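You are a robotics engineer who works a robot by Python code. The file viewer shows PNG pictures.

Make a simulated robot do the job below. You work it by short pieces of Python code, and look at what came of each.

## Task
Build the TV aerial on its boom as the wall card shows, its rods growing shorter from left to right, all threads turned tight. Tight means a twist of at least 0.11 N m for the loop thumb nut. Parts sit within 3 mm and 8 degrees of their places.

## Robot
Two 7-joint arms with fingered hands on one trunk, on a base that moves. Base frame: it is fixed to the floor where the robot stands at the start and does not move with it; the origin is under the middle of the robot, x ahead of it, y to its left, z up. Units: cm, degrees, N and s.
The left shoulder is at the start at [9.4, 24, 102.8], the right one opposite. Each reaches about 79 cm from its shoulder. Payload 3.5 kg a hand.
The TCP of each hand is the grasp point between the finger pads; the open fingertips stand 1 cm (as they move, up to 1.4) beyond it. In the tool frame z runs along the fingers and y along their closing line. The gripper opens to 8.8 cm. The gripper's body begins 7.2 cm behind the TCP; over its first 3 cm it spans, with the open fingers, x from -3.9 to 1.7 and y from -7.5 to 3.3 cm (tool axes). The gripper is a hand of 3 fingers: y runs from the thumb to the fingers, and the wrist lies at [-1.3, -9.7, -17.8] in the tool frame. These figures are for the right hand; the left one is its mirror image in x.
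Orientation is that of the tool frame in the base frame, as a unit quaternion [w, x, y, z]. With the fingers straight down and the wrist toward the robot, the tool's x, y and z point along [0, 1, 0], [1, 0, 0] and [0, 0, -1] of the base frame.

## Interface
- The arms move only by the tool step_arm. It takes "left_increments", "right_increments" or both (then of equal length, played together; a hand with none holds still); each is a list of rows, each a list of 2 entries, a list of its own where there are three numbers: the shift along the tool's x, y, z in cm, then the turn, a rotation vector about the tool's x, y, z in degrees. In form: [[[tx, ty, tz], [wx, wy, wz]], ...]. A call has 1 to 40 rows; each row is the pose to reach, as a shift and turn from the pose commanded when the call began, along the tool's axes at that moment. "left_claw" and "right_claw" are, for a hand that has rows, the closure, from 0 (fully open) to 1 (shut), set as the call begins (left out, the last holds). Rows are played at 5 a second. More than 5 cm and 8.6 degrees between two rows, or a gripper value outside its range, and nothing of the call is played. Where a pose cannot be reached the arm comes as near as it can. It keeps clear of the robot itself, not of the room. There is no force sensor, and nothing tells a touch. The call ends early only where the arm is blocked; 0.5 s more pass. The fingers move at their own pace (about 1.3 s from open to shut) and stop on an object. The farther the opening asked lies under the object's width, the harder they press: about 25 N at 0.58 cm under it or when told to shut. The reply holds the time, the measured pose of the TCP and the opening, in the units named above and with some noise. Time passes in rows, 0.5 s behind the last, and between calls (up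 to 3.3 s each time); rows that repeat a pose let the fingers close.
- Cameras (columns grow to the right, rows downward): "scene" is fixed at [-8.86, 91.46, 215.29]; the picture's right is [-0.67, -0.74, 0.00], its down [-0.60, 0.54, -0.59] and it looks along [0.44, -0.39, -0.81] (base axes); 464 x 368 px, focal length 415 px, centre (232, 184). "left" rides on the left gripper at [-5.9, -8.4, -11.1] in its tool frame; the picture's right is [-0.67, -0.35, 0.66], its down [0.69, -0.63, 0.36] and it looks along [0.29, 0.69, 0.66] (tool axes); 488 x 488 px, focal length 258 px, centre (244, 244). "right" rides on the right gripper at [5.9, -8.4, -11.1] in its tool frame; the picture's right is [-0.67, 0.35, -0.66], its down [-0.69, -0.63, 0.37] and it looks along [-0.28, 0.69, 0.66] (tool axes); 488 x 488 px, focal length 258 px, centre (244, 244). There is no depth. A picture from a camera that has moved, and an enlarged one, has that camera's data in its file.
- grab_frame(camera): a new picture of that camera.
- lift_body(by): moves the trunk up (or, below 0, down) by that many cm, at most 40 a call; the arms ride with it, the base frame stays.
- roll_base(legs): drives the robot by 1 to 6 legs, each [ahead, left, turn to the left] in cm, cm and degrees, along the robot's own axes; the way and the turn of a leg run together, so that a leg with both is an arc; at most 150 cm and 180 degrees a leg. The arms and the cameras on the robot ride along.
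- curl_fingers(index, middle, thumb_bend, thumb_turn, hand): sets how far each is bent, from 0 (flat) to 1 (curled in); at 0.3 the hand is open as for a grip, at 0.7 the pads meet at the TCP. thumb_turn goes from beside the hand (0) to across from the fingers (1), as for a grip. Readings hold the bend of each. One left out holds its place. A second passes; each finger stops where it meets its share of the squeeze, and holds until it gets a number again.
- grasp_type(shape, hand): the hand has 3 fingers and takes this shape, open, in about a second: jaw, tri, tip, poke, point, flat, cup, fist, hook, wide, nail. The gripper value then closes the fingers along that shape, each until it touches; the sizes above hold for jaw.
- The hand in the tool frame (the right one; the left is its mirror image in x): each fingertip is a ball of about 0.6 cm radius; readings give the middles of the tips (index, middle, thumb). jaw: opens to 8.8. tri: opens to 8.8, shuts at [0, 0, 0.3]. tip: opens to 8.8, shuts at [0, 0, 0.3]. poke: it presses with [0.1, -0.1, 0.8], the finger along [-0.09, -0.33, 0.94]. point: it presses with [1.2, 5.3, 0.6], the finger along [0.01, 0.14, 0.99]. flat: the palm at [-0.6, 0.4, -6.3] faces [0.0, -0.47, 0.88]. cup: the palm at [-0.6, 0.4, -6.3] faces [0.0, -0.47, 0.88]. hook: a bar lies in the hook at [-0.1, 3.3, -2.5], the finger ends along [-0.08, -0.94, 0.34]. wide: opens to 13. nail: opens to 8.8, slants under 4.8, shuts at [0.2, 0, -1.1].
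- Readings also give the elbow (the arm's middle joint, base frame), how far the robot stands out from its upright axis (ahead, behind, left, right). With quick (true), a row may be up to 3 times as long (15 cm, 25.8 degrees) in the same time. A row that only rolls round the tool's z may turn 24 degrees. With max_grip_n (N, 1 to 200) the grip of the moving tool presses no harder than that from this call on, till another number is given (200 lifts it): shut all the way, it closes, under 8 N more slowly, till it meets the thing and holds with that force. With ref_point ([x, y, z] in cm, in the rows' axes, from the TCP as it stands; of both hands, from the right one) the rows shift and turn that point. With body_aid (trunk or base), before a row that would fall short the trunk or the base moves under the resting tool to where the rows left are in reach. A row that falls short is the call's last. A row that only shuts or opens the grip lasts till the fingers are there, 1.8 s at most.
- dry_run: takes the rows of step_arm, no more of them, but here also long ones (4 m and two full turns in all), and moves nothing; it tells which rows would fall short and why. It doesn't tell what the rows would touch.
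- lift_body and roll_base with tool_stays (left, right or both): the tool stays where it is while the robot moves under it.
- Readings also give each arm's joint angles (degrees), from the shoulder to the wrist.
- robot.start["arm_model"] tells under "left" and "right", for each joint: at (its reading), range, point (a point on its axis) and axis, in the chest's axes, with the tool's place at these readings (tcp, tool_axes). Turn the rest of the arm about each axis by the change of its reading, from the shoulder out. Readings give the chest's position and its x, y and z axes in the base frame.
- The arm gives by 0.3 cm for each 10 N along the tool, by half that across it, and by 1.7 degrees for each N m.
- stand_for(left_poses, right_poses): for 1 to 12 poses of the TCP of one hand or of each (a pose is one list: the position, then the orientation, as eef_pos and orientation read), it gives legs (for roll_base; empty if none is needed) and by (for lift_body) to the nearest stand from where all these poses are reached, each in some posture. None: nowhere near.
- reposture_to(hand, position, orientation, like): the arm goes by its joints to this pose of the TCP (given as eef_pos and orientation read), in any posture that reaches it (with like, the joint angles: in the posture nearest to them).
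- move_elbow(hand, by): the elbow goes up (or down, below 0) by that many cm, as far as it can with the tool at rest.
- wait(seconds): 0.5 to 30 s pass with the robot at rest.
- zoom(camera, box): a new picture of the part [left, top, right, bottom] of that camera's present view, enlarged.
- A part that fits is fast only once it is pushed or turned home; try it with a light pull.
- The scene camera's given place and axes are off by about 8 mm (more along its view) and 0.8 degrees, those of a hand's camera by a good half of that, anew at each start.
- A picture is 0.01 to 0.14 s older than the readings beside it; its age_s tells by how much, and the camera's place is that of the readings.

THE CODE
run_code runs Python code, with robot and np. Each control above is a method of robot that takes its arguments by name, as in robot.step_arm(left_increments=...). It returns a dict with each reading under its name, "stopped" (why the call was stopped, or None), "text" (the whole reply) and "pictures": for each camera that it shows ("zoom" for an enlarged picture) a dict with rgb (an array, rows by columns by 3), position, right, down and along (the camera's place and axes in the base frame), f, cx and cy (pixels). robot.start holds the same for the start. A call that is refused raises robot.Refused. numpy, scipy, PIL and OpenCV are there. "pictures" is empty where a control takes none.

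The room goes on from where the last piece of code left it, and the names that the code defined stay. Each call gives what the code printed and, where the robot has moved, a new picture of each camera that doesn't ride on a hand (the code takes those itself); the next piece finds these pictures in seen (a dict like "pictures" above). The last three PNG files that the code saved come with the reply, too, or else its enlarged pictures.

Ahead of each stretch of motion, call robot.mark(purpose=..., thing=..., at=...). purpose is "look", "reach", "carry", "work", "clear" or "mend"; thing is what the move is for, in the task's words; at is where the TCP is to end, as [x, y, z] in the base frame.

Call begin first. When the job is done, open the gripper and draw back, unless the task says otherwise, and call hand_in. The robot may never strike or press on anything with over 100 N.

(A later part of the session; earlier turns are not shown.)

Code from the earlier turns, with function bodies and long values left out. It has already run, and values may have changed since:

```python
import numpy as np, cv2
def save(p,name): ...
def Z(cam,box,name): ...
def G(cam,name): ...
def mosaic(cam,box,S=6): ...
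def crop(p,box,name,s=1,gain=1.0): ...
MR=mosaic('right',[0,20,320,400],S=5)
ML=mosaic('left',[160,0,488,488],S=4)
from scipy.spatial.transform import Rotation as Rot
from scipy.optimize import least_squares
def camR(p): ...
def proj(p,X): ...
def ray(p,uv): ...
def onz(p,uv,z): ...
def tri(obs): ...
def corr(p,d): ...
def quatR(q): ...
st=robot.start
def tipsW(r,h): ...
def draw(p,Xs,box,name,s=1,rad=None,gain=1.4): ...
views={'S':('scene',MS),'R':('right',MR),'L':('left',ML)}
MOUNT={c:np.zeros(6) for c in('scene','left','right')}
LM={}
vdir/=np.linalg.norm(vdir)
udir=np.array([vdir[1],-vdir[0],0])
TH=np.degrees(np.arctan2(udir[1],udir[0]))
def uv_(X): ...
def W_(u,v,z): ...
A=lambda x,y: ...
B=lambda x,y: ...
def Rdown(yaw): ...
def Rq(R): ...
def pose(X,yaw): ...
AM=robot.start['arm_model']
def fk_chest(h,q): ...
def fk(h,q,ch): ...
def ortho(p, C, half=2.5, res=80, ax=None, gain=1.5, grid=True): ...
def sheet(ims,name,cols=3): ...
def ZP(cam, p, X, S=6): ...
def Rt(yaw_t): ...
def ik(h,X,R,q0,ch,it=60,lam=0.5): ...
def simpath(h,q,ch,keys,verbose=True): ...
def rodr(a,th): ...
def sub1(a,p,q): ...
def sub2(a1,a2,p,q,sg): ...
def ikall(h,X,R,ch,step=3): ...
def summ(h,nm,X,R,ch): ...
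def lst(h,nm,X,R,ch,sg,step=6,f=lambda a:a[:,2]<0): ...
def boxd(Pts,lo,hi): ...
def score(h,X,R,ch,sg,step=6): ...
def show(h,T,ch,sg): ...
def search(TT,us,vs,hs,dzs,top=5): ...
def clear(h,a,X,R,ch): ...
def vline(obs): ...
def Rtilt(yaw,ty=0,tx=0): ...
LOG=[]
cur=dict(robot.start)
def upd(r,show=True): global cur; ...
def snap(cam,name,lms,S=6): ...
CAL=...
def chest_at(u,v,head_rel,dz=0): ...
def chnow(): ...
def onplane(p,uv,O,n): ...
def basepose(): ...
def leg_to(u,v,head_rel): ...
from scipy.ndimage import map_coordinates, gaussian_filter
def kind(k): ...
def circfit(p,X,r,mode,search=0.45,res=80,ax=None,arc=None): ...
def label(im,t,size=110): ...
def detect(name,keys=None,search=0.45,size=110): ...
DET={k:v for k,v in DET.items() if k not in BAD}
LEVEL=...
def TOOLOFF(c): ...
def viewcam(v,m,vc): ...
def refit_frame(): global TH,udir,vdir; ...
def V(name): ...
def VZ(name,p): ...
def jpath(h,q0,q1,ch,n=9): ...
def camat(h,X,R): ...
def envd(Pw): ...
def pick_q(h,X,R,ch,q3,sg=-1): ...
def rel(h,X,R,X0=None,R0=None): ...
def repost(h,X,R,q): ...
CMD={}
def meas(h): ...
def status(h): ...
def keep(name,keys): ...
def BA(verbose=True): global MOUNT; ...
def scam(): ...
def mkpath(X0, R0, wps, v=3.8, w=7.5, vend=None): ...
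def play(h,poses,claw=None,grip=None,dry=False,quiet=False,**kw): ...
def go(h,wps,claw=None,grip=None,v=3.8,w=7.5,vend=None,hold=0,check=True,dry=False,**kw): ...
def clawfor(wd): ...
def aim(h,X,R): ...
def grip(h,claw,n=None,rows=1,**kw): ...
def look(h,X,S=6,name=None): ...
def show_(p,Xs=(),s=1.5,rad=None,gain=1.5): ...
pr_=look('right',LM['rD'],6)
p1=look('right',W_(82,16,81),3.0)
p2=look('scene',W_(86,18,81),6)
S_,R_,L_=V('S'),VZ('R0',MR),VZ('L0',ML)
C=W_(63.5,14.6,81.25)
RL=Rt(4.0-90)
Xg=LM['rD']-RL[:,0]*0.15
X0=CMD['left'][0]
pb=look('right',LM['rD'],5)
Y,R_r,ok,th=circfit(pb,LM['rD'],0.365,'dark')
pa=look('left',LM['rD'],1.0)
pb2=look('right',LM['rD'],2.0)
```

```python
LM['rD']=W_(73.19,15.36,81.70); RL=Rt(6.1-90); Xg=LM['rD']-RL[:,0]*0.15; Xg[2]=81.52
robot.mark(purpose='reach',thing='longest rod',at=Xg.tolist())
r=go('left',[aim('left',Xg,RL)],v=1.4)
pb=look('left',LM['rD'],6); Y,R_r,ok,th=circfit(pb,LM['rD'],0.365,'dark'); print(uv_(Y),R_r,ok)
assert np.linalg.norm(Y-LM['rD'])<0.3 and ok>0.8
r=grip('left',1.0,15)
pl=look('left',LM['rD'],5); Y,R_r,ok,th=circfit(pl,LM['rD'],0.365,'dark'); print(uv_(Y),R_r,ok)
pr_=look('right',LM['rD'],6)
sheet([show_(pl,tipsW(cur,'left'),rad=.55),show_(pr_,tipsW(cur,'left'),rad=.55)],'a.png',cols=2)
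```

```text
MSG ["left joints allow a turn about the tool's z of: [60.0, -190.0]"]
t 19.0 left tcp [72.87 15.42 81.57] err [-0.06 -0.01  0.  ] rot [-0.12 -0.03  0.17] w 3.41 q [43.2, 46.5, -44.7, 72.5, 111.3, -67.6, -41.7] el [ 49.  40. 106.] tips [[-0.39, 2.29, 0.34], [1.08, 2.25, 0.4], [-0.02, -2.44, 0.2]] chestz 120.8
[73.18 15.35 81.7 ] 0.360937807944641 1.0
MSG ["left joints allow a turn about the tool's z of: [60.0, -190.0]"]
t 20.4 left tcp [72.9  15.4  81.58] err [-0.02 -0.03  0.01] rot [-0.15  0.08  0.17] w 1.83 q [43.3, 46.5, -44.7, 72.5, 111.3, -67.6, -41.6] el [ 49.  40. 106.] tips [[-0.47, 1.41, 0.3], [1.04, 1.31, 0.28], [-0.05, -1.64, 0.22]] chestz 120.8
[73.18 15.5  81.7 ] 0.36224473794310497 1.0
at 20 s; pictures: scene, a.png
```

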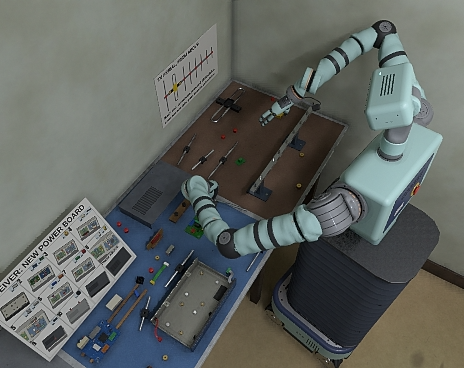

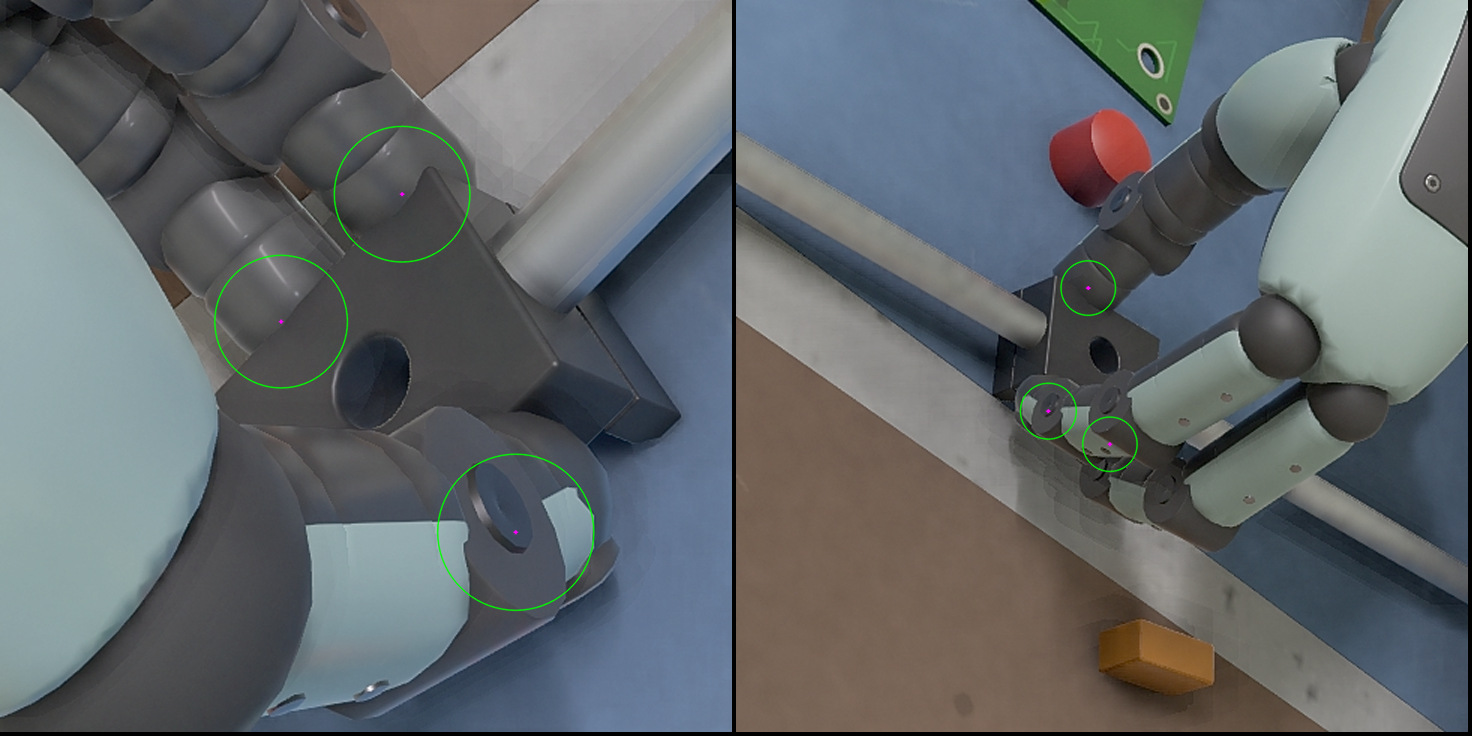

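```python
def toolcam(h,p):
    # picture's camera (mount-corrected) expressed in the tool frame
    b=views['L0' if h=='left' else 'R0'][1]; X0=np.array(st[h+'_eef_pos']); R0=quatR(st[h+'_orientation'])
    c=corr(b,MOUNT[h]); C=R0.T@camR(c); q=dict(p); q.update(position=(c['position']-X0)@R0,right=C[:,0],down=C[:,1],along=C[:,2]); return q
Xm,Rm=meas('left'); HOLD=(Y-Xm)@Rm; print('hole in tool',HOLD)
def tcp_for(P,R,hold): return np.asarray(P)-R@hold
X0,R0=CMD['left']; RP=Rt(-90)
Xt=tcp_for(LM['P0']+[0,0,2.4],RP,HOLD)
robot.mark(purpose='carry',thing='longest rod',at=(Xt-[0,0,3.3]).tolist())
back=X0-R0[:,0]*7.0
r=go('left',[(X0+[0,0,1.0],R0,0.6),(back+[0,0,1.4],R0,1.5),(W_(64.5,14.0,95.5),aim('left',X0,RP)[1],3.5),aim('left',Xt+[0,0,1.5],RP)+(1.2,),aim('left',Xt,RP)],v=2.8)
def circ3(C,r,R=np.eye(3),n=24): t=np.linspace(0,2*np.pi,n+1); return C+r*(np.cos(t)[:,None]*R[:,0]+np.sin(t)[:,None]*R[:,1])
def boxw(C,R,lo,hi):
    c=np.array([[x,y,z] for x in(lo[0],hi[0]) for y in(lo[1],hi[1]) for z in(lo[2],hi[2])])@R.T+C
    return [c[[i,j]] for i in range(8) for j in range(i+1,8) if bin(i^j).count('1')==1]
def blockw(C,R,L=4): # R: x along rod, z down
    return boxw(C,R,(-1.33,-1.05,0),(1.33,1.05,1.0))+[circ3(C,.365,R),circ3(C+R[:,2],.365,R)]+[np.array([[s*1.33,0,.47],[s*L,0,.47]])@R.T+C for s in(1,-1)]
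def postw(P,r=.3,h=2.0): return [circ3(P,.14),circ3(P-[0,0,.35],r),circ3(P-[0,0,h],r)]
def over(p,wires,s=1.5,gain=1.6,cols=((0,255,0),(255,0,255),(0,255,255))):
    im=show_(p,s=s,gain=gain)
    for g,c in zip(wires,cols):
        for w in g: cv2.polylines(im,[((proj(p,w)*s-.5)*16).astype(np.int32)],False,c,1,cv2.LINE_AA,4)
    return im
Xm,Rm=meas('left'); Hc=Xm+Rm@HOLD
pl=look('left',(Hc+LM['P0'])/2-[0,0,.7],3.2); pr_=look('right',(Hc+LM['P0'])/2-[0,0,.7],6)
sheet([over(p,[blockw(Hc,Rm),postw(LM['P0'])]) for p in(pl,pr_)],'a.png',cols=2)
```

```text
hole in tool [ 0.29 -0.08 -0.12]
MSG ["left joints allow a turn about the tool's z of: [130.0, -100.0]"]
t 23.2 left tcp [58.35  6.71 93.49] err [-0.12 -0.05  0.04] rot [-0.2  -0.14  0.12] w 1.73 q [48.5, 57.8, -51.6, 118.3, 99.1, -67.3, -0.4] el [ 49.  43. 111.] tips [[-0.46, 1.27, 0.25], [0.92, 1.28, 0.23], [0.14, -1.62, 0.22]] chestz 120.93
at 23 s; pictures: scene, a.png
```

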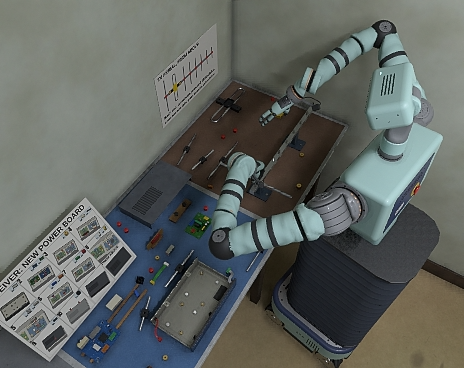

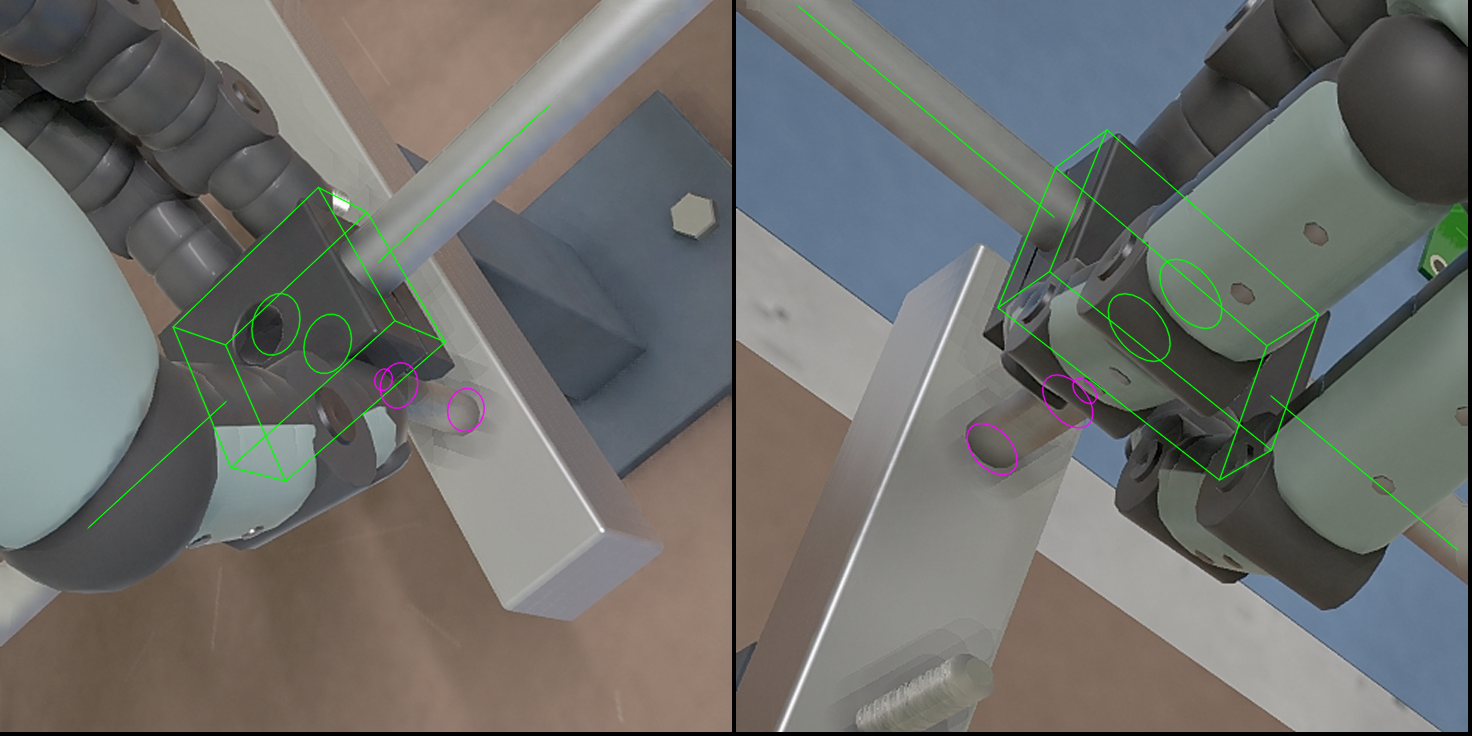

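```python
def seg(a,b,n=12): return ('seg',np.array(a,float),np.array(b,float),n)
def arc(c,r,t0=0,t1=360,n=24): return ('arc',np.array(c,float),r,np.radians(np.linspace(t0,t1,n,endpoint=(t1-t0)<360)))
def cyl(a,b,r,n=12): return ('cyl',np.array(a,float),np.array(b,float),r,n)
def samples(feats,camo):
    P=[];T=[]
    for f in feats:
        if f[0]=='seg': s=(np.arange(f[3])+.5)/f[3]; P.append(f[1]+(f[2]-f[1])*s[:,None]); T.append(np.tile(f[2]-f[1],(f[3],1)))
        elif f[0]=='arc': t=f[3]; P.append(f[1]+f[2]*np.stack([np.cos(t),np.sin(t),0*t],1)); T.append(np.stack([-np.sin(t),np.cos(t),0*t],1))
        else:
            a,b,r,n=f[1:]; ax=(b-a)/np.linalg.norm(b-a); d=camo-a; d=d-(d@ax)*ax; D=np.linalg.norm(d); d/=D; e=np.cross(ax,d); c=r/D
            s=(np.arange(n)+.5)/n
            for sg in(1,-1): P.append(a+(b-a)*s[:,None]+r*(c*d+sg*np.sqrt(1-c*c)*e)); T.append(np.tile(ax,(n,1)))
    T=np.vstack(T); return np.vstack(P),T/np.linalg.norm(T,axis=1,keepdims=True)
def edgefit(obs,C,R,sig,ranges=(0.22,0.1,0.05,0.035),thr=0.012):
    # obs: [(picture, features)], object pose C,R; sig: prior sd (3 shifts cm, 3 turns deg) in object axes
    sig=np.array(sig,float); x=np.zeros(6); G_=[]
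    for p,f in obs:
        g=np.log(np.asarray(p['rgb']).astype(np.float32)+10); G_.append(cv2.GaussianBlur(g,(0,0),1.1))
    def pose_(x): return C+R@x[:3],R@Rot.from_rotvec(np.radians(x[3:])).as_matrix()
    for rg in ranges:
      for rep in range(2):
        Cc,Rc=pose_(x); M=[]
        for (p,f),g in zip(obs,G_):
            P,T=samples(f,(p['position']-Cc)@Rc); Pw=P@Rc.T+Cc; uv=proj(p,Pw); t=proj(p,Pw+T@Rc.T*0.01)-uv; t/=np.linalg.norm(t,axis=1,keepdims=True); nn=np.stack([-t[:,1],t[:,0]],1)
            sc=p['f']/((Pw-p['position'])@p['along']); w=max(2.5,rg*np.median(sc)); d=np.arange(-w,w+.01,.25)
            prof=0
            for o in(-3,-1.5,0,1.5,3):
                q=(uv[:,None]+d[None,:,None]*nn[:,None]+o*t[:,None]-.5).astype(np.float32)
                prof=prof+cv2.remap(g,q[...,0],q[...,1],cv2.INTER_CUBIC,borderMode=cv2.BORDER_REPLICATE)/5
            gr=np.linalg.norm(gaussian_filter(prof,(0,2,0),order=(0,1,0),mode='nearest'),axis=2)*4
            pk=(gr[:,1:-1]>=gr[:,:-2])&(gr[:,1:-1]>=gr[:,2:]); s_=np.where(pk,np.sqrt(gr[:,1:-1])*np.exp(-.5*(d[1:-1]/w)**2),0)
            j=s_.argmax(1)+1; H,W=g.shape[:2]
            ok=(s_.max(1)>0)&(gr[np.arange(len(j)),j]>thr)&(uv[:,0]>3)&(uv[:,1]>3)&(uv[:,0]<W-3)&(uv[:,1]<H-3)
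            M.append((p,P[ok],(uv+nn*d[j][:,None])[ok],nn[ok],sc[ok]))
        def res(x):
            Cc,Rc=pose_(x)
            return np.concatenate([((proj(p,P@Rc.T+Cc)-e)*nn).sum(1)/sc/max(0.012,rg/5) for p,P,e,nn,sc in M]+[x/sig*2])
        s=least_squares(res,x,loss='cauchy',f_scale=1.0,x_scale=sig) if False else least_squares(lambda y:(lambda r:np.r_[np.sign(r[:-6])*np.sqrt(np.log1p(r[:-6]**2)),r[-6:]])(res(y)),x,x_scale=sig)
        x=s.x
    r=res(x)[:-6]; n=sum(len(samples(f,np.ones(3))[0]) for p,f in obs)
    return pose_(x)+(x,(np.abs(r)<2).sum()/n)
def fover(p,items,s=1.5,gain=1.7,box=None):
    im=show_(p,s=s,gain=gain)
    for (f,C,R),c in zip(items,((0,255,0),(255,0,255),(0,255,255))):
        P,T=samples(f,(p['position']-C)@R)
        for q in proj(p,P@R.T+C)*s-.5: cv2.circle(im,(int(q[0]*16),int(q[1]*16)),20,c,-1,cv2.LINE_AA,4)
    return im
BX,BY,BH=1.34,1.05,1.55
F_BLOCK_L=[arc((0,0,0),.365),seg((-BX,-BY,0),(-BX,BY,0),14),seg((-BX,BY,0),(BX,BY,0),16),seg((-BX,-BY,0),(-.6,-BY,0),5),seg((-BX,-BY,0),(-BX,-BY,BH),8),seg((-BX,-BY,BH),(-BX,.0,BH),6),cyl((-1.9,0,.5),(-6,0,.5),.4,12)]
F_BLOCK_R2=[seg((-BX,-BY,0),(-BX,.3,0),8),seg((-BX,-BY,0),(-.3,-BY,0),5),seg((-BX,-BY,0),(-BX,-BY,BH),8),cyl((-1.9,0,.5),(-6,0,.5),.4,12)]
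Cb,Rb,x,q_=edgefit([(pl,F_BLOCK_L)],Hc,Rm,[.2,.2,.05,2,2,2]); print('own',x,q_,uv_(Cb))
Cb2,Rb2,x2,q_=edgefit([(pl,F_BLOCK_L),(pr_,F_BLOCK_R2)],Hc,Rm,[.2,.2,.3,4,4,4]); print('both',x2,q_,uv_(Cb2))
RB=np.array([udir,vdir,[0,0,1]]).T
BT=2.03
def F_POST(v0=-3,v1=2): return [cyl((0,0,-1.0),(0,0,-BT+.1),.3,8),seg((.82,v0,-BT),(.82,v1,-BT),14),seg((-.82,v0,-BT),(-.82,v1,-BT),14),arc((0,0,-BT),.3,n=16)]
Cp,Rp,x3,q_=edgefit([(pl,F_POST())],LM['P0'],RB,[.1,.1,.01,.01,.01,.1],ranges=(.12,.06,.035)); print('post L',x3,q_)
Cp2,Rp2,x3,q_=edgefit([(pr_,F_POST())],LM['P0'],RB,[.1,.1,.01,.01,.01,.1],ranges=(.12,.06,.035)); print('post R',x3,q_)
sheet([fover(pl,[(F_BLOCK_L,Cb,Rb),(F_POST(),Cp,Rp)]),fover(pr_,[(F_BLOCK_R2,Cb2,Rb2),(F_POST(),Cp2,Rp2)])],'a.png',cols=2)
```

```text
own [ 0.25  0.05 -0.02 -0.74  0.36 -0.38] 0.845360824742268 [58.9   6.73 93.63]
both [ 0.22 -0.01 -0.1  -0.26  0.68 -0.73] 0.7394366197183099 [58.86  6.8  93.71]
post L [ 0.03  0.09 -0.    0.   -0.   -0.02] 0.6333333333333333
post R [-0.03  0.08  0.    0.   -0.    0.  ] 0.6833333333333333
at 23 s; pictures: a.png
```

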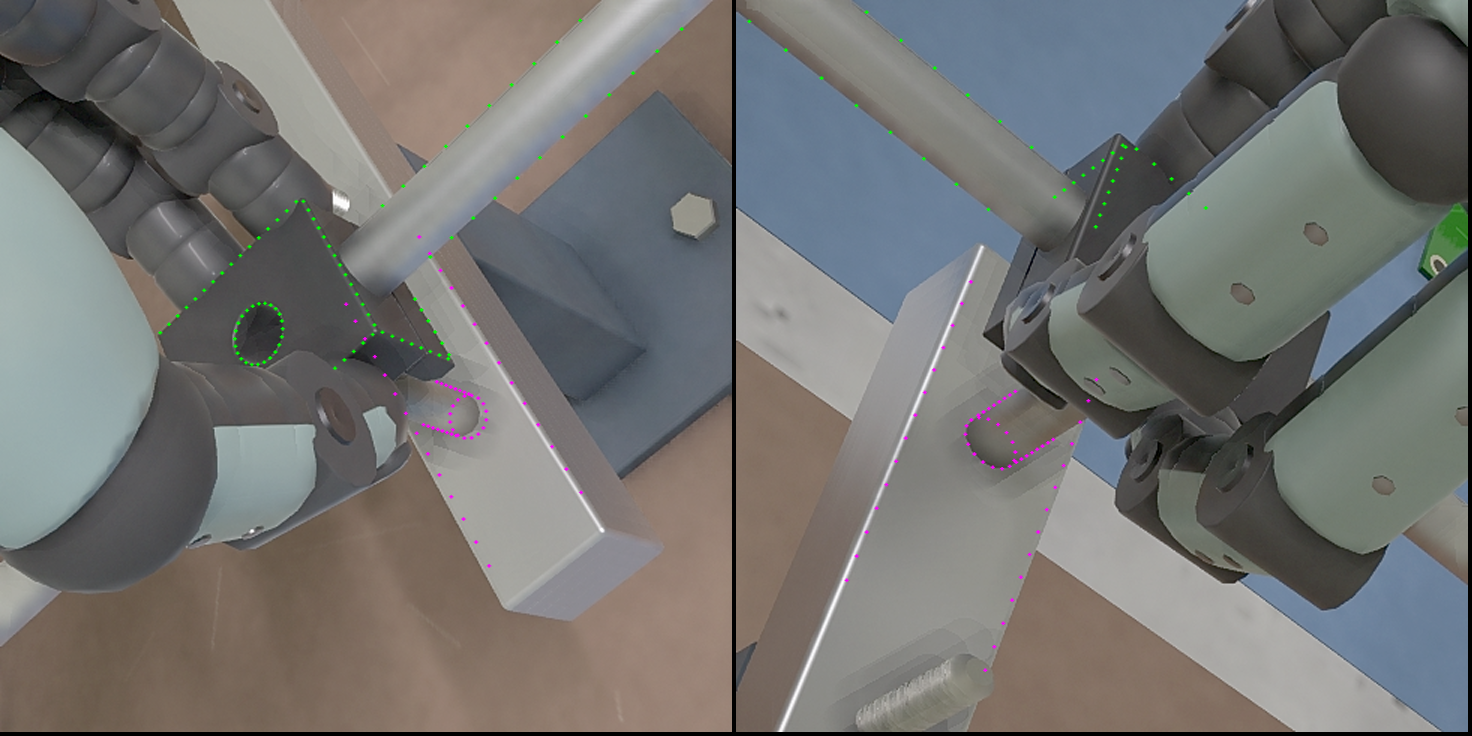

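```python
d=Cp-(Cb+Rb[:,2]*1.0); d[2]=0; print(uv_(d))
X0,R0=CMD['left']; dz=(LM['P0'][2]-BT+1.0+0.08)-Cb[2]; print(dz)
r=go('left',[(X0+d+[0,0,-.7],R0,.3),(X0+d+[0,0,dz],R0)],v=0.9,vend=0.5)
Xm,Rm2=meas('left'); Hc=Cb+d+[0,0,dz]
pl=look('left',Hc,4); pr_=look('right',Hc-[0,0,.5],6)
Cb,Rb,x,q_=edgefit([(pl,F_BLOCK_L)],Hc,Rb,[.2,.2,.1,2,2,2]); print('own',x,q_,uv_(Cb))
sheet([show_(pl),show_(pr_)],'a.png',cols=2)
```

```text
[0.01 0.13 0.  ]
-3.4553444622269893
MSG ["left joints allow a turn about the tool's z of: [130.0, -110.0]"]
t 24.5 left tcp [58.41  6.78 90.09] err [-0.08 -0.11  0.09] rot [-0.19 -0.26  0.12] w 1.68 q [44.8, 55.6, -52.8, 115.3, 95.3, -64.7, -4.4] el [ 48.  43. 109.] tips [[-0.46, 1.27, 0.25], [0.92, 1.28, 0.23], [-0.05, -1.51, 0.22]] chestz 120.93
own [-0.11 -0.02  0.01 -0.59  0.46 -0.07] 0.8144329896907216 [58.8   6.88 90.16]
at 25 s; pictures: scene, a.png
```

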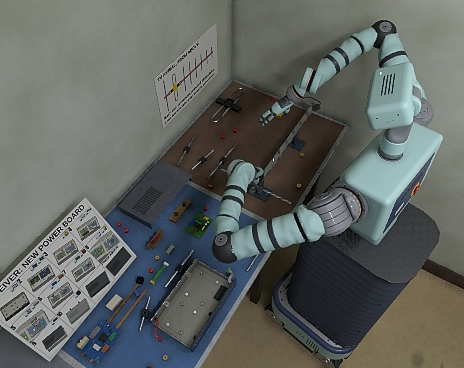

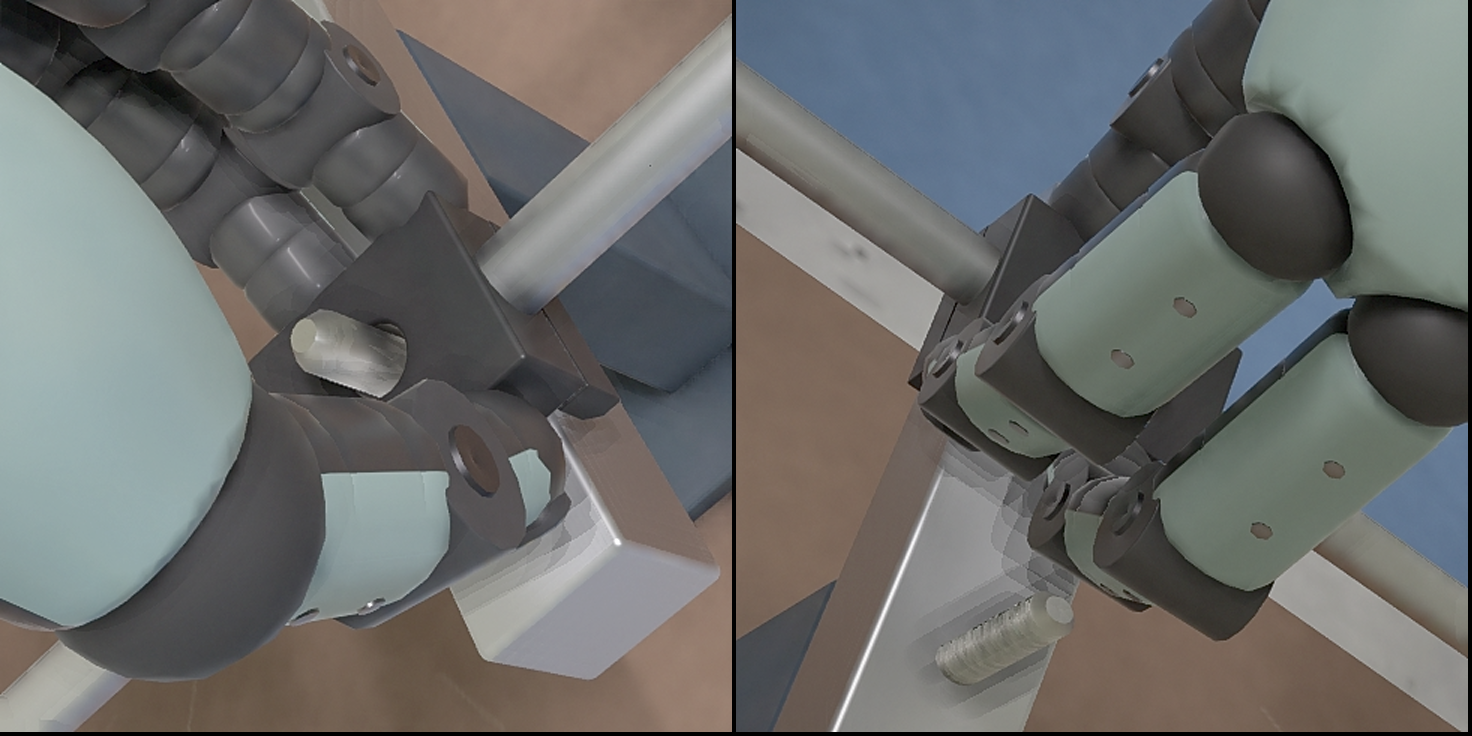

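```python
def release_go(h,wd,wps,hold=1,grip=None,**kw):
    poses=[CMD[h]]*hold+mkpath(*CMD[h],wps,**kw)
    t=play(h,poses[:40],dry=True)
    if not t.startswith('every row'): raise RuntimeError(t)
    for i in range(0,len(poses),40): r=play(h,poses[i:i+40],clawfor(wd) if i==0 else None,grip if i==0 else None)
    return r
X0,R0=CMD['left']; Xw=W_(55,21,100)
robot.mark(purpose='clear',thing='longest rod',at=Xw.tolist())
r=release_go('left',3.0,[(X0+[0,0,5],R0,3),(Xw,Rt(-90))],v=3.2)
pl=look('left',LM['P0']-[0,0,1],6); pr_=look('right',LM['P0']-[0,0,1],6)
sheet([show_(pl),show_(pr_)],'a.png',cols=2)
```

```text
MSG ["left joints allow a turn about the tool's z of: [210.0, -40.0]"]
t 27.8 left tcp [55.09 21.   99.91] err [ 0.09 -0.   -0.09] rot [-0.24  0.08  0.03] w 2.87 q [32.4, 91.8, -34.6, 129.8, 127.1, -59.8, -25.5] el [ 39.  53. 122.] tips [[-0.52, 2.06, 0.4], [0.94, 2.13, 0.37], [-0.01, -2.15, 0.25]] chestz 120.93
at 28 s; pictures: scene, a.png
```

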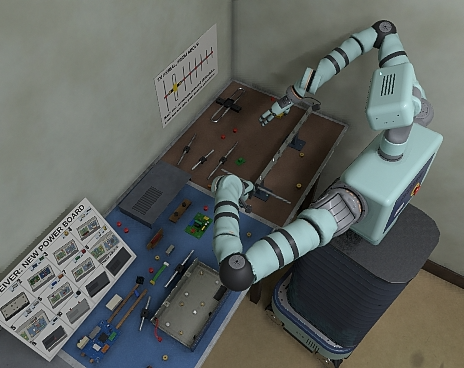

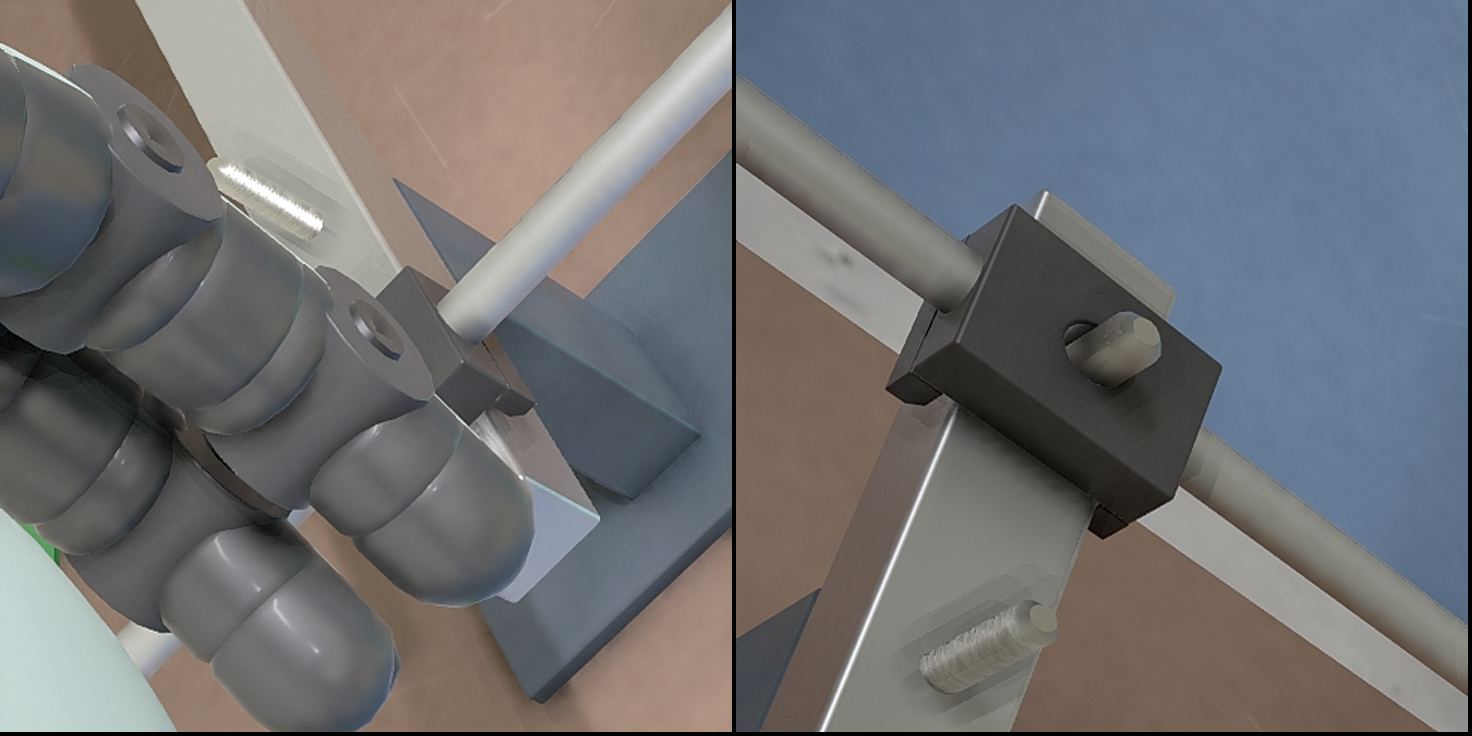

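```python
def ikw(h,X,R,q0,ch,w=None,k=0.0,it=8,qref=None):
    q=np.array(q0,float); rng=np.array(AM[h]['range']); w=np.ones(7) if w is None else np.array(w,float)
    qref=rng.mean(1) if qref is None else qref
    for i in range(it):
        x,r,P,Ax=fk(h,q,ch); e=np.concatenate([X-x,20*Rot.from_matrix(R@r.T).as_rotvec()])
        J=np.vstack([np.cross(Ax,x-P).T,20*Ax.T]); Jp=(w[:,None]*J.T)@np.linalg.inv((J*w)@J.T+.05*np.eye(6))
        dq=np.degrees(Jp@e)
        if i==0: dq+=(np.eye(7)-Jp@J)@(k*(qref-q))
        q=np.clip(q+dq*min(1,15/max(1e-9,np.abs(dq).max())),rng[:,0],rng[:,1])
    return q
def simto(h,q,ch,keys,**kw):
    for X,R in keys:
        x0,r0,_,_=fk(h,q,ch); rv=Rot.from_matrix(R@r0.T).as_rotvec(); n=int(max(np.linalg.norm(X-x0)/1.5,np.degrees(np.linalg.norm(rv))/4,1))+1
        for s in np.arange(1,n+1)/n: q=ikw(h,x0+(X-x0)*s,Rot.from_rotvec(rv*s).as_matrix()@r0,q,ch,**kw)
    return q
L_=[l for l in LOG if l['time_s']>7]; prev=None
for l in L_:
    q=np.array(l['left_joint angles'])
    if prev is not None and np.abs(q-prev).max()>1:
        X,R,_,_=fk('left',q,chnow()); print(l['time_s'],'real',q,'d minnorm',(simto('left',prev,chnow(),[(X,R)])-q).round(0),'d centre',(simto('left',prev,chnow(),[(X,R)],k=0.02)-q).round(0))
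    prev=q
```

```text
12.7 real [ 39.   54.6 -46.1  92.9 108.3 -66.3 -31.6] d minnorm [-0. -0.  0. -0. -0. -0.  0.] d centre [-1. -0.  1. -0. -0. -1.  0.]
14.1 real [ 36.9  52.1 -46.2  89.5 107.2 -64.6 -36.3] d minnorm [-0. -0.  0. -0. -0. -0.  0.] d centre [-0. -0.  0. -0. -0. -0.  0.]
17.7 real [ 45.3  48.3 -44.8  74.5 113.9 -70.9 -40. ] d minnorm [ 0.  0. -0.  0.  0.  0. -0.] d centre [-1. -1.  1. -0. -1. -1.  0.]
19.0 real [ 43.2  46.5 -44.7  72.5 111.3 -67.6 -41.7] d minnorm [ 0.  0. -0.  0.  0.  0. -0.] d centre [-0. -0.  1. -0. -0. -1.  0.]
23.2 real [ 48.5  57.8 -51.6 118.3  99.1 -67.3  -0.4] d minnorm [-1. -1.  1. -0. -0. -1.  0.] d centre [-2. -1.  3. -0. -0. -3.  0.]
24.5 real [ 44.8  55.6 -52.8 115.3  95.3 -64.7  -4.4] d minnorm [-0. -0.  0. -0. -0. -0.  0.] d centre [ 0.  0. -0.  0.  0.  0. -0.]
27.8 real [ 32.4  91.8 -34.6 129.8 127.1 -59.8 -25.5] d minnorm [-0. -0.  0. -0. -0. -0.  0.] d centre [-0. -0.  0. -0. -0. -0.  0.]
at 28 s; pictures: none, as the robot has not moved
```

```python
def predict(h,poses,q,ch,X0R0=None):
    rng=np.array(AM[h]['range']); q=np.array(q,float); out=[]; worst=0
    xp,rp=fk(h,q,ch)[:2]
    for X,R in poses:
        n=int(max(np.linalg.norm(X-xp)/2.0,np.degrees(Rot.from_matrix(R@rp.T).magnitude())/4.5))+1; rv=Rot.from_matrix(R@rp.T).as_rotvec(); qa=q.copy()
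        for s in np.arange(1,n+1)/n: q=ikw(h,xp+(X-xp)*s,Rot.from_rotvec(rv*s).as_matrix()@rp,q,ch,it=3)
        x,r,P,_=fk(h,q,ch); xp,rp=X,R
        a=np.r_[q,0,P[3]][None]
        out.append(np.r_[q,np.minimum(q-rng[:,0],rng[:,1]-q).min(),P[3],clear(h,a,x,r,ch)[0],np.linalg.norm(x-X),np.abs(q-qa).max()])
    return np.array(out)
def simseq(h,q,ch,X0,R0,legs,verbose=True):
    tot=[]
    for nm,wps in legs:
        poses=mkpath(X0,R0,wps); o=predict(h,poses,q,ch); q=o[-1,:7]; X0,R0=poses[-1]; tot.append(o)
        if verbose: print(f'{nm:8s} n{len(poses):2d} q',np.round(q).astype(int).tolist(),'m%.0f cl%.1f err%.1f dq%.0f |q6|min %.0f'%(o[:,7].min(),o[:,11].min(),o[:,12].max(),o[:,13].max(),np.abs(o[:,5]).min()),'el',uv_(o[-1,8:11]).round(0))
    return q,X0,R0,np.vstack(tot)
LOOPC=(LM['lh1']+LM['lh2'])/2; print(uv_(LOOPC))
for (u,v,hd) in[(18.3,1,30),(18.3,3,35)]:
  chB=chest_at(u,v,hd,16); q0=np.array(cur['right_joint angles']); X0,R0=fk('right',q0,chB)[:2]
  for yc,ty,yp in[(-35,-15,90),(-35,-15,60),(-60,-15,110)]:
    print((u,v,hd),yc,ty,yp)
    c3=LM['c3']; Rc=Rtilt(yc,ty); Rp=Rtilt(yp,ty)
    simseq('right',q0,chB,X0,R0,[('c3pre',[(c3+W_(-1,4,10),Rc,0)]),('c3',[(c3,Rc,0)]),('P0',[(c3+W_(0,3,14),Rc,6),(LM['P0']+[0,0,6],Rp,3),(LM['P0'],Rp,0)]),
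      ('looppre',[(LM['P0']+[0,0,6],Rp,3),(LOOPC+W_(-2,0,11),Rt(0),0)]),('loop',[(LOOPC+[0,0,1],Rt(0),0)]),('lift',[(LOOPC+W_(-3,0,6),Rt(0),3),(W_(76,0,99),Rt(70),0)])])
```

```text
[ 95.63 -33.52  81.7 ]
(18.3, 1, 30) -35 -15 90
c3pre    n20 q [79, 106, -121, 93, 70, -56, 105] m1 cl4.5 err0.0 dq10 |q6|min 46 el [ 52. -40. 129.]
c3       n 5 q [63, 88, -126, 73, 63, -34, 111] m21 cl6.6 err0.0 dq6 |q6|min 34 el [ 58. -37. 122.]
P0       n23 q [85, 70, -109, 134, 32, -44, 66] m0 cl3.5 err0.6 dq9 |q6|min 37 el [ 64. -25. 125.]
looppre  n17 q [76, 87, -116, 60, 126, -22, 16] m6 cl7.8 err0.0 dq19 |q6|min 15 el [ 59. -34. 125.]
loop     n 5 q [53, 67, -93, 30, 145, -26, -8] m19 cl11.3 err0.0 dq8 |q6|min 21 el [ 61. -30. 114.]
lift     n14 q [100, 84, -116, 105, 119, -27, -8] m16 cl11.9 err0.0 dq15 |q6|min 10 el [ 60. -31. 131.]
(18.3, 1, 30) -35 -15 60
c3pre    n20 q [79, 106, -121, 93, 70, -56, 105] m1 cl4.5 err0.0 dq10 |q6|min 46 el [ 52. -40. 129.]
c3       n 5 q [63, 88, -126, 73, 63, -34, 111] m21 cl6.6 err0.0 dq6 |q6|min 34 el [ 58. -37. 122.]
P0       n21 q [87, 60, -109, 137, 44, -79, 107] m0 cl4.0 err1.8 dq9 |q6|min 37 el [ 65. -20. 124.]
looppre  n17 q [74, 87, -113, 60, 124, -23, 18] m2 cl8.3 err0.0 dq22 |q6|min 19 el [ 59. -35. 125.]
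loop     n 5 q [52, 67, -92, 30, 143, -26, -7] m21 cl11.2 err0.0 dq8 |q6|min 21 el [ 61. -30. 114.]
lift     n14 q [98, 84, -112, 105, 117, -28, -6] m21 cl11.5 err0.0 dq15 |q6|min 11 el [ 60. -31. 130.]
(18.3, 1, 30) -60 -15 110
c3pre    n23 q [80, 98, -121, 84, 90, -72, 121] m1 cl6.3 err0.0 dq11 |q6|min 46 el [ 55. -38. 128.]
c3       n 5 q [62, 82, -122, 62, 94, -51, 113] m24 cl8.9 err0.0 dq6 |q6|min 51 el [ 59. -35. 120.]
P0       n29 q [89, 71, -114, 128, 44, -22, 28] m1 cl4.2 err0.0 dq9 |q6|min 20 el [ 63. -26. 126.]
looppre  n18 q [79, 87, -120, 60, 130, -21, 14] m12 cl8.0 err0.0 dq15 |q6|min 10 el [ 59. -34. 125.]
loop     n 5 q [54, 67, -96, 30, 148, -26, -9] m16 cl11.4 err0.0 dq8 |q6|min 20 el [ 61. -30. 114.]
lift     n14 q [103, 83, -120, 105, 121, -25, -10] m11 cl12.6 err0.0 dq15 |q6|min 8 el [ 60. -30. 131.]
(18.3, 3, 35) -35 -15 90
c3pre    n21 q [81, 113, -129, 92, 67, -48, 102] m0 cl6.8 err2.8 dq11 |q6|min 46 el [ 53. -37. 129.]
c3       n 5 q [61, 91, -135, 71, 59, -23, 117] m11 cl9.7 err0.0 dq8 |q6|min 23 el [ 60. -33. 123.]
P0       n23 q [86, 79, -116, 140, 23, -44, 71] m0 cl5.5 err3.8 dq9 |q6|min 26 el [ 64. -24. 126.]
looppre  n17 q [71, 95, -116, 61, 142, -20, 1] m0 cl9.3 err0.2 dq22 |q6|min 12 el [ 60. -32. 126.]
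loop     n 5 q [46, 74, -94, 32, 161, -25, -20] m3 cl11.8 err0.0 dq8 |q6|min 19 el [ 62. -28. 114.]
lift     n14 q [105, 94, -125, 110, 120, -25, -13] m7 cl13.3 err0.0 dq15 |q6|min 9 el [ 60. -30. 131.]
(18.3, 3, 35) -35 -15 60
c3pre    n21 q [81, 113, -129, 92, 67, -48, 102] m0 cl6.8 err2.8 dq11 |q6|min 46 el [ 53. -37. 129.]
c3       n 5 q [61, 91, -135, 71, 59, -23, 117] m11 cl9.7 err0.0 dq8 |q6|min 23 el [ 60. -33. 123.]
P0       n21 q [90, 67, -120, 143, 38, -80, 115] m0 cl6.0 err6.0 dq9 |q6|min 26 el [ 66. -18. 126.]
looppre  n17 q [71, 95, -116, 61, 141, -20, 1] m0 cl9.9 err3.2 dq31 |q6|min 14 el [ 60. -32. 126.]
loop     n 5 q [46, 74, -94, 32, 161, -25, -20] m3 cl11.8 err0.0 dq8 |q6|min 19 el [ 62. -28. 114.]
lift     n14 q [105, 95, -124, 110, 120, -25, -13] m7 cl13.2 err0.0 dq15 |q6|min 9 el [ 60. -30. 131.]
(18.3, 3, 35) -60 -15 110
c3pre    n24 q [81, 105, -128, 84, 89, -65, 117] m0 cl8.3 err3.0 dq11 |q6|min 46 el [ 56. -35. 129.]
c3       n 5 q [60, 86, -131, 61, 99, -41, 108] m15 cl11.9 err0.0 dq8 |q6|min 41 el [ 61. -31. 121.]
P0       n29 q [83, 83, -112, 134, 41, -22, 27] m0 cl6.0 err1.8 dq9 |q6|min 22 el [ 63. -26. 126.]
looppre  n18 q [73, 94, -120, 61, 145, -19, -2] m6 cl9.2 err0.0 dq14 |q6|min 10 el [ 60. -32. 126.]
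loop     n 5 q [47, 74, -97, 32, 164, -24, -21] m0 cl11.8 err0.0 dq8 |q6|min 19 el [ 62. -28. 114.]
lift     n14 q [110, 93, -131, 110, 123, -24, -15] m4 cl13.7 err0.0 dq15 |q6|min 8 el [ 60. -29. 132.]
at 28 s; pictures: none, as the robot has not moved
```

```python
def legsB(yc,ty,yp):
    c3=LM['c3']; Rc=Rtilt(yc,ty); Rp=Rtilt(yp,ty); Rm_=Rtilt((yc+yp)/2,ty)
    return [('c3pre',[(W_(80,-8,101),Rtilt(40,ty),12),(c3+W_(-1,4,10),Rc,0)]),('c3',[(c3,Rc,0)]),
      ('P0',[(c3+W_(0,3,12),Rc,5),(W_(80,-12,99),Rm_,12),(LM['P0']+[0,0,6],Rp,3),(LM['P0'],Rp,0)]),
      ('looppre',[(LM['P0']+[0,0,6],Rp,3),(W_(80,-6,99),Rt(yp/2),10),(LOOPC+W_(-2,0,11),Rt(0),0)]),('loop',[(LOOPC+[0,0,1],Rt(0),0)]),('lift',[(LOOPC+W_(-3,0,6),Rt(0),3),(W_(76,0,99),Rt(80),0)])]
q0=np.array(cur['right_joint angles']); out=[]
for (u,v,hd) in[(18.5,-2,22),(18.5,-2,27),(18.5,0,25),(18.5,-4,25)]:
  chB=chest_at(u,v,hd,16); X0,R0=fk('right',q0,chB)[:2]
  for yc,ty,yp in[(-25,-13,90),(-25,-13,115)]:
    q,_,_,o=simseq('right',q0,chB,X0,R0,legsB(yc,ty,yp),False); print((u,v,hd),yc,yp,'m%.0f cl%.1f err%.1f dq%.0f q6 %.0f'%(o[:,7].min(),o[:,11].min(),o[:,12].max(),o[:,13].max(),np.abs(o[:,5]).min()))
chB=chest_at(18.5,0,26,16); X0,R0=fk('right',q0,chB)[:2]; print(uv_(X0))
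_=simseq('right',q0,chB,X0,R0,legsB(-25,-13,110))
```

```text
(18.5, -2, 22) -25 90 m12 cl1.2 err0.4 dq22 q6 19
(18.5, -2, 22) -25 115 m12 cl1.1 err0.3 dq22 q6 12
(18.5, -2, 27) -25 90 m12 cl1.8 err0.0 dq15 q6 14
(18.5, -2, 27) -25 115 m11 cl1.6 err0.0 dq15 q6 8
(18.5, 0, 25) -25 90 m12 cl3.1 err0.0 dq20 q6 16
(18.5, 0, 25) -25 115 m16 cl3.0 err0.0 dq20 q6 11
(18.5, -4, 25) -25 90 m17 cl-0.1 err0.0 dq15 q6 16
(18.5, -4, 25) -25 115 m7 cl-0.1 err0.0 dq16 q6 6
[ 62.2   14.86 108.27]
c3pre    n19 q [78, 103, -117, 95, 63, -49, 99] m21 cl3.4 err0.0 dq5 |q6|min 45 el [ 51. -43. 128.]
c3       n 5 q [62, 88, -120, 75, 52, -30, 109] m27 cl3.9 err0.0 dq6 |q6|min 30 el [ 55. -40. 122.]
P0       n24 q [89, 65, -109, 123, 61, -22, 14] m16 cl3.1 err0.0 dq6 |q6|min 22 el [ 63. -27. 125.]
looppre  n19 q [82, 80, -122, 59, 127, -22, 18] m18 cl10.8 err0.0 dq9 |q6|min 18 el [ 59. -35. 125.]
loop     n 5 q [58, 60, -97, 24, 145, -28, -6] m19 cl10.7 err0.0 dq9 |q6|min 21 el [ 60. -30. 113.]
lift     n14 q [92, 76, -102, 97, 132, -37, -24] m21 cl10.4 err0.0 dq17 |q6|min 12 el [ 61. -31. 128.]
at 28 s; pictures: none, as the robot has not moved
```

```python
def roll(u,v,hd,**kw):
    lg=leg_to(u,v,hd); c0=chnow(); r=upd(robot.roll_base(legs=[lg],**kw),False)
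    extra=[l for l in r['text'].split('\n') if not any(l.startswith(s) for s in('time_s','left_','right_','trunk travel','robot x','stands out','chest '))]
    P,h=basepose(); print('leg',np.round(lg,1),'->',uv_(P),round(h-TH,1),extra)
    for k in('left','right'): CMD[k]=aim(k,*meas(k)); status(k)
    return r
robot.mark(purpose='reach',thing='red cap',at=LM['c3'].tolist())
r=roll(18.8,0.5,28)
q0=np.array(cur['right_joint angles']); _=simseq('right',q0,chnow(),*CMD['right'],legsB(-25,-13,110))
CAL=[k for k in CAL if k!='rD']
snap('left','L5',['P1','S1','S2','nutA','nutB','bolt1','n4','n3','rE','rC','c4']); ims=detect('L5'); sheet(ims,'a.png',cols=10); save(views['L5'][1],'b.png')
```

```text
leg [ 0.8 -2.7 38.3] -> [18.61  0.88  0.  ] 27.7 []
t 29.9 left tcp [37.31 37.65 99.99] err [ 0.12 -0.08 -0.05] rot [ 0.17 -0.32 -0.14] w 2.87 q [32.4, 91.8, -34.6, 129.8, 127.0, -59.8, -25.4] el [  5.  53. 122.] tips [[-0.52, 2.06, 0.4], [0.94, 2.13, 0.37], [-0.01, -2.15, 0.25]] chestz 120.83
t 29.9 right tcp [ 62.51  16.96 107.99] err [0. 0. 0.] rot [0. 0. 0.] w 8.75 q [109.8, 61.2, -97.6, 120.7, 83.8, -44.2, 31.1] el [ 62. -20. 134.] tips [[0.49, 4.94, 0.21], [-0.9, 4.98, 0.31], [0.05, -4.99, 0.09]] chestz 120.83
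c3pre    n20 q [78, 107, -119, 96, 62, -48, 99] m20 cl4.0 err0.0 dq6 |q6|min 45 el [ 51. -42. 129.]
c3       n 5 q [62, 90, -122, 76, 48, -28, 113] m25 cl4.5 err0.0 dq6 |q6|min 28 el [ 56. -39. 123.]
P0       n24 q [87, 68, -109, 126, 57, -23, 18] m13 cl3.7 err0.0 dq7 |q6|min 23 el [ 63. -27. 125.]
looppre  n19 q [82, 84, -123, 62, 126, -20, 18] m14 cl10.7 err0.0 dq9 |q6|min 17 el [ 60. -35. 126.]
loop     n 5 q [57, 66, -99, 33, 143, -24, -4] m21 cl11.7 err0.0 dq8 |q6|min 19 el [ 61. -31. 114.]
lift     n14 q [93, 80, -105, 100, 132, -35, -24] m19 cl10.6 err0.0 dq15 |q6|min 10 el [ 61. -31. 129.]
at 30 s; pictures: scene, a.png, b.png
```

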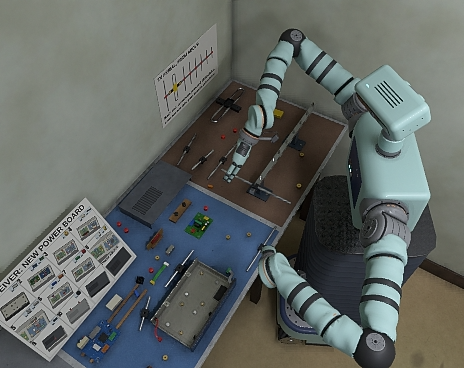

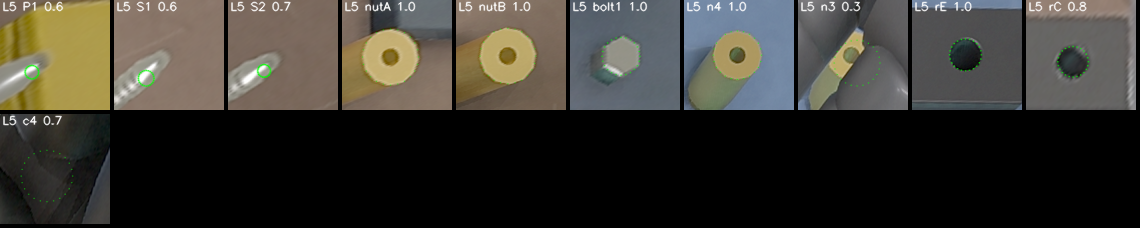

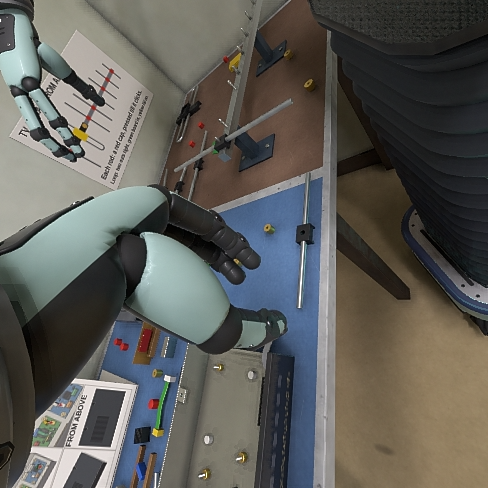

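```python
keep('L5',['nutA','nutB','n4','rE'])
def safe(h,poses,cl=2.5,mm=3):
    o=predict(h,poses,cur[h+'_joint angles'],chnow())
    s='pred q %s m%.0f cl%.1f dq%.0f el%s'%(np.round(o[-1,:7]).astype(int).tolist(),o[:,7].min(),o[:,11].min(),o[:,13].max(),uv_(o[-1,8:11]).round(0))
    if o[:,11].min()<cl or o[:,7].min()<mm or o[:,12].max()>0.7: raise RuntimeError('unsafe '+s)
    return s
def play(h,poses,claw=None,grip=None,dry=False,quiet=False,**kw):
    X0,R0=CMD[h]; rows=[rel(h,X,R,X0,R0) for X,R in poses]; a={h+'_increments':rows}
    if dry: return robot.dry_run(**a)['text']
    if claw is not None: a[h+'_claw']=float(claw)
    if grip is not None: a['max_grip_n']=grip
    r=upd(robot.step_arm(**a,**kw),False); CMD[h]=poses[-1]
    extra=[l for l in r['text'].split('\n') if not any(l.startswith(s) for s in('time_s','left_','right_','trunk travel','robot x','stands out','chest ','left joints allow','right joints allow'))]
    if extra: print('MSG',extra)
    if r.get('stopped') or np.linalg.norm(meas(h)[0]-poses[-1][0])>1.3: status(h); CMD[h]=meas(h); raise RuntimeError('move fell short')
    if not quiet: status(h)
    return r
def go(h,wps,claw=None,grip=None,v=3.8,w=7.5,vend=None,hold=0,pre=0,dry=False,cl=2.5,mm=3,**kw):
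    poses=[CMD[h]]*pre+mkpath(*CMD[h],wps,v,w,vend); poses+=[poses[-1]]*hold
    s=safe(h,poses,cl,mm); t=play(h,poses[:40],dry=True)
    if dry: return len(poses),s,t.split('\n')[0]
    if not t.startswith('every row'): raise RuntimeError(t)
    for i in range(0,len(poses),40): r=play(h,poses[i:i+40],claw if i==0 else None,grip if i==0 else None,**kw)
    return r
LB=legsB(-25,-13,110)
robot.mark(purpose='reach',thing='red cap',at=LM['c3'].tolist())
r=go('right',LB[0][1],claw=clawfor(2.9))
snap('right','R4',['c3','lh1','lh2','c2','c1']); ims=detect('R4',size=160); print({k[1]:uv_(v[1]) for k,v in DET.items() if k[0]=='R4'})
sheet([views['R4'][1]['rgb'],show_(look('scene',W_(78,-45,95),3.5),s=1.3)],'b.png',cols=2); sheet(ims,'a.png',cols=10)
```

```text
t 34.9 right tcp [ 78.87 -44.39  91.48] err [ 0.03 -0.24  0.05] rot [0.1  0.3  0.04] w 2.94 q [70.6, 107.8, -110.9, 97.0, 62.1, -47.5, 98.2] el [ 50. -43. 129.] tips [[0.49, 2.03, 0.21], [-0.97, 1.98, 0.28], [0.07, -2.12, 0.25]] chestz 120.83
{'c3': array([0.06, 0.13, 0.  ]), 'lh1': array([0.03, 0.14, 0.  ]), 'lh2': array([0.05, 0.14, 0.  ])}
at 35 s; pictures: scene, b.png, a.png
```

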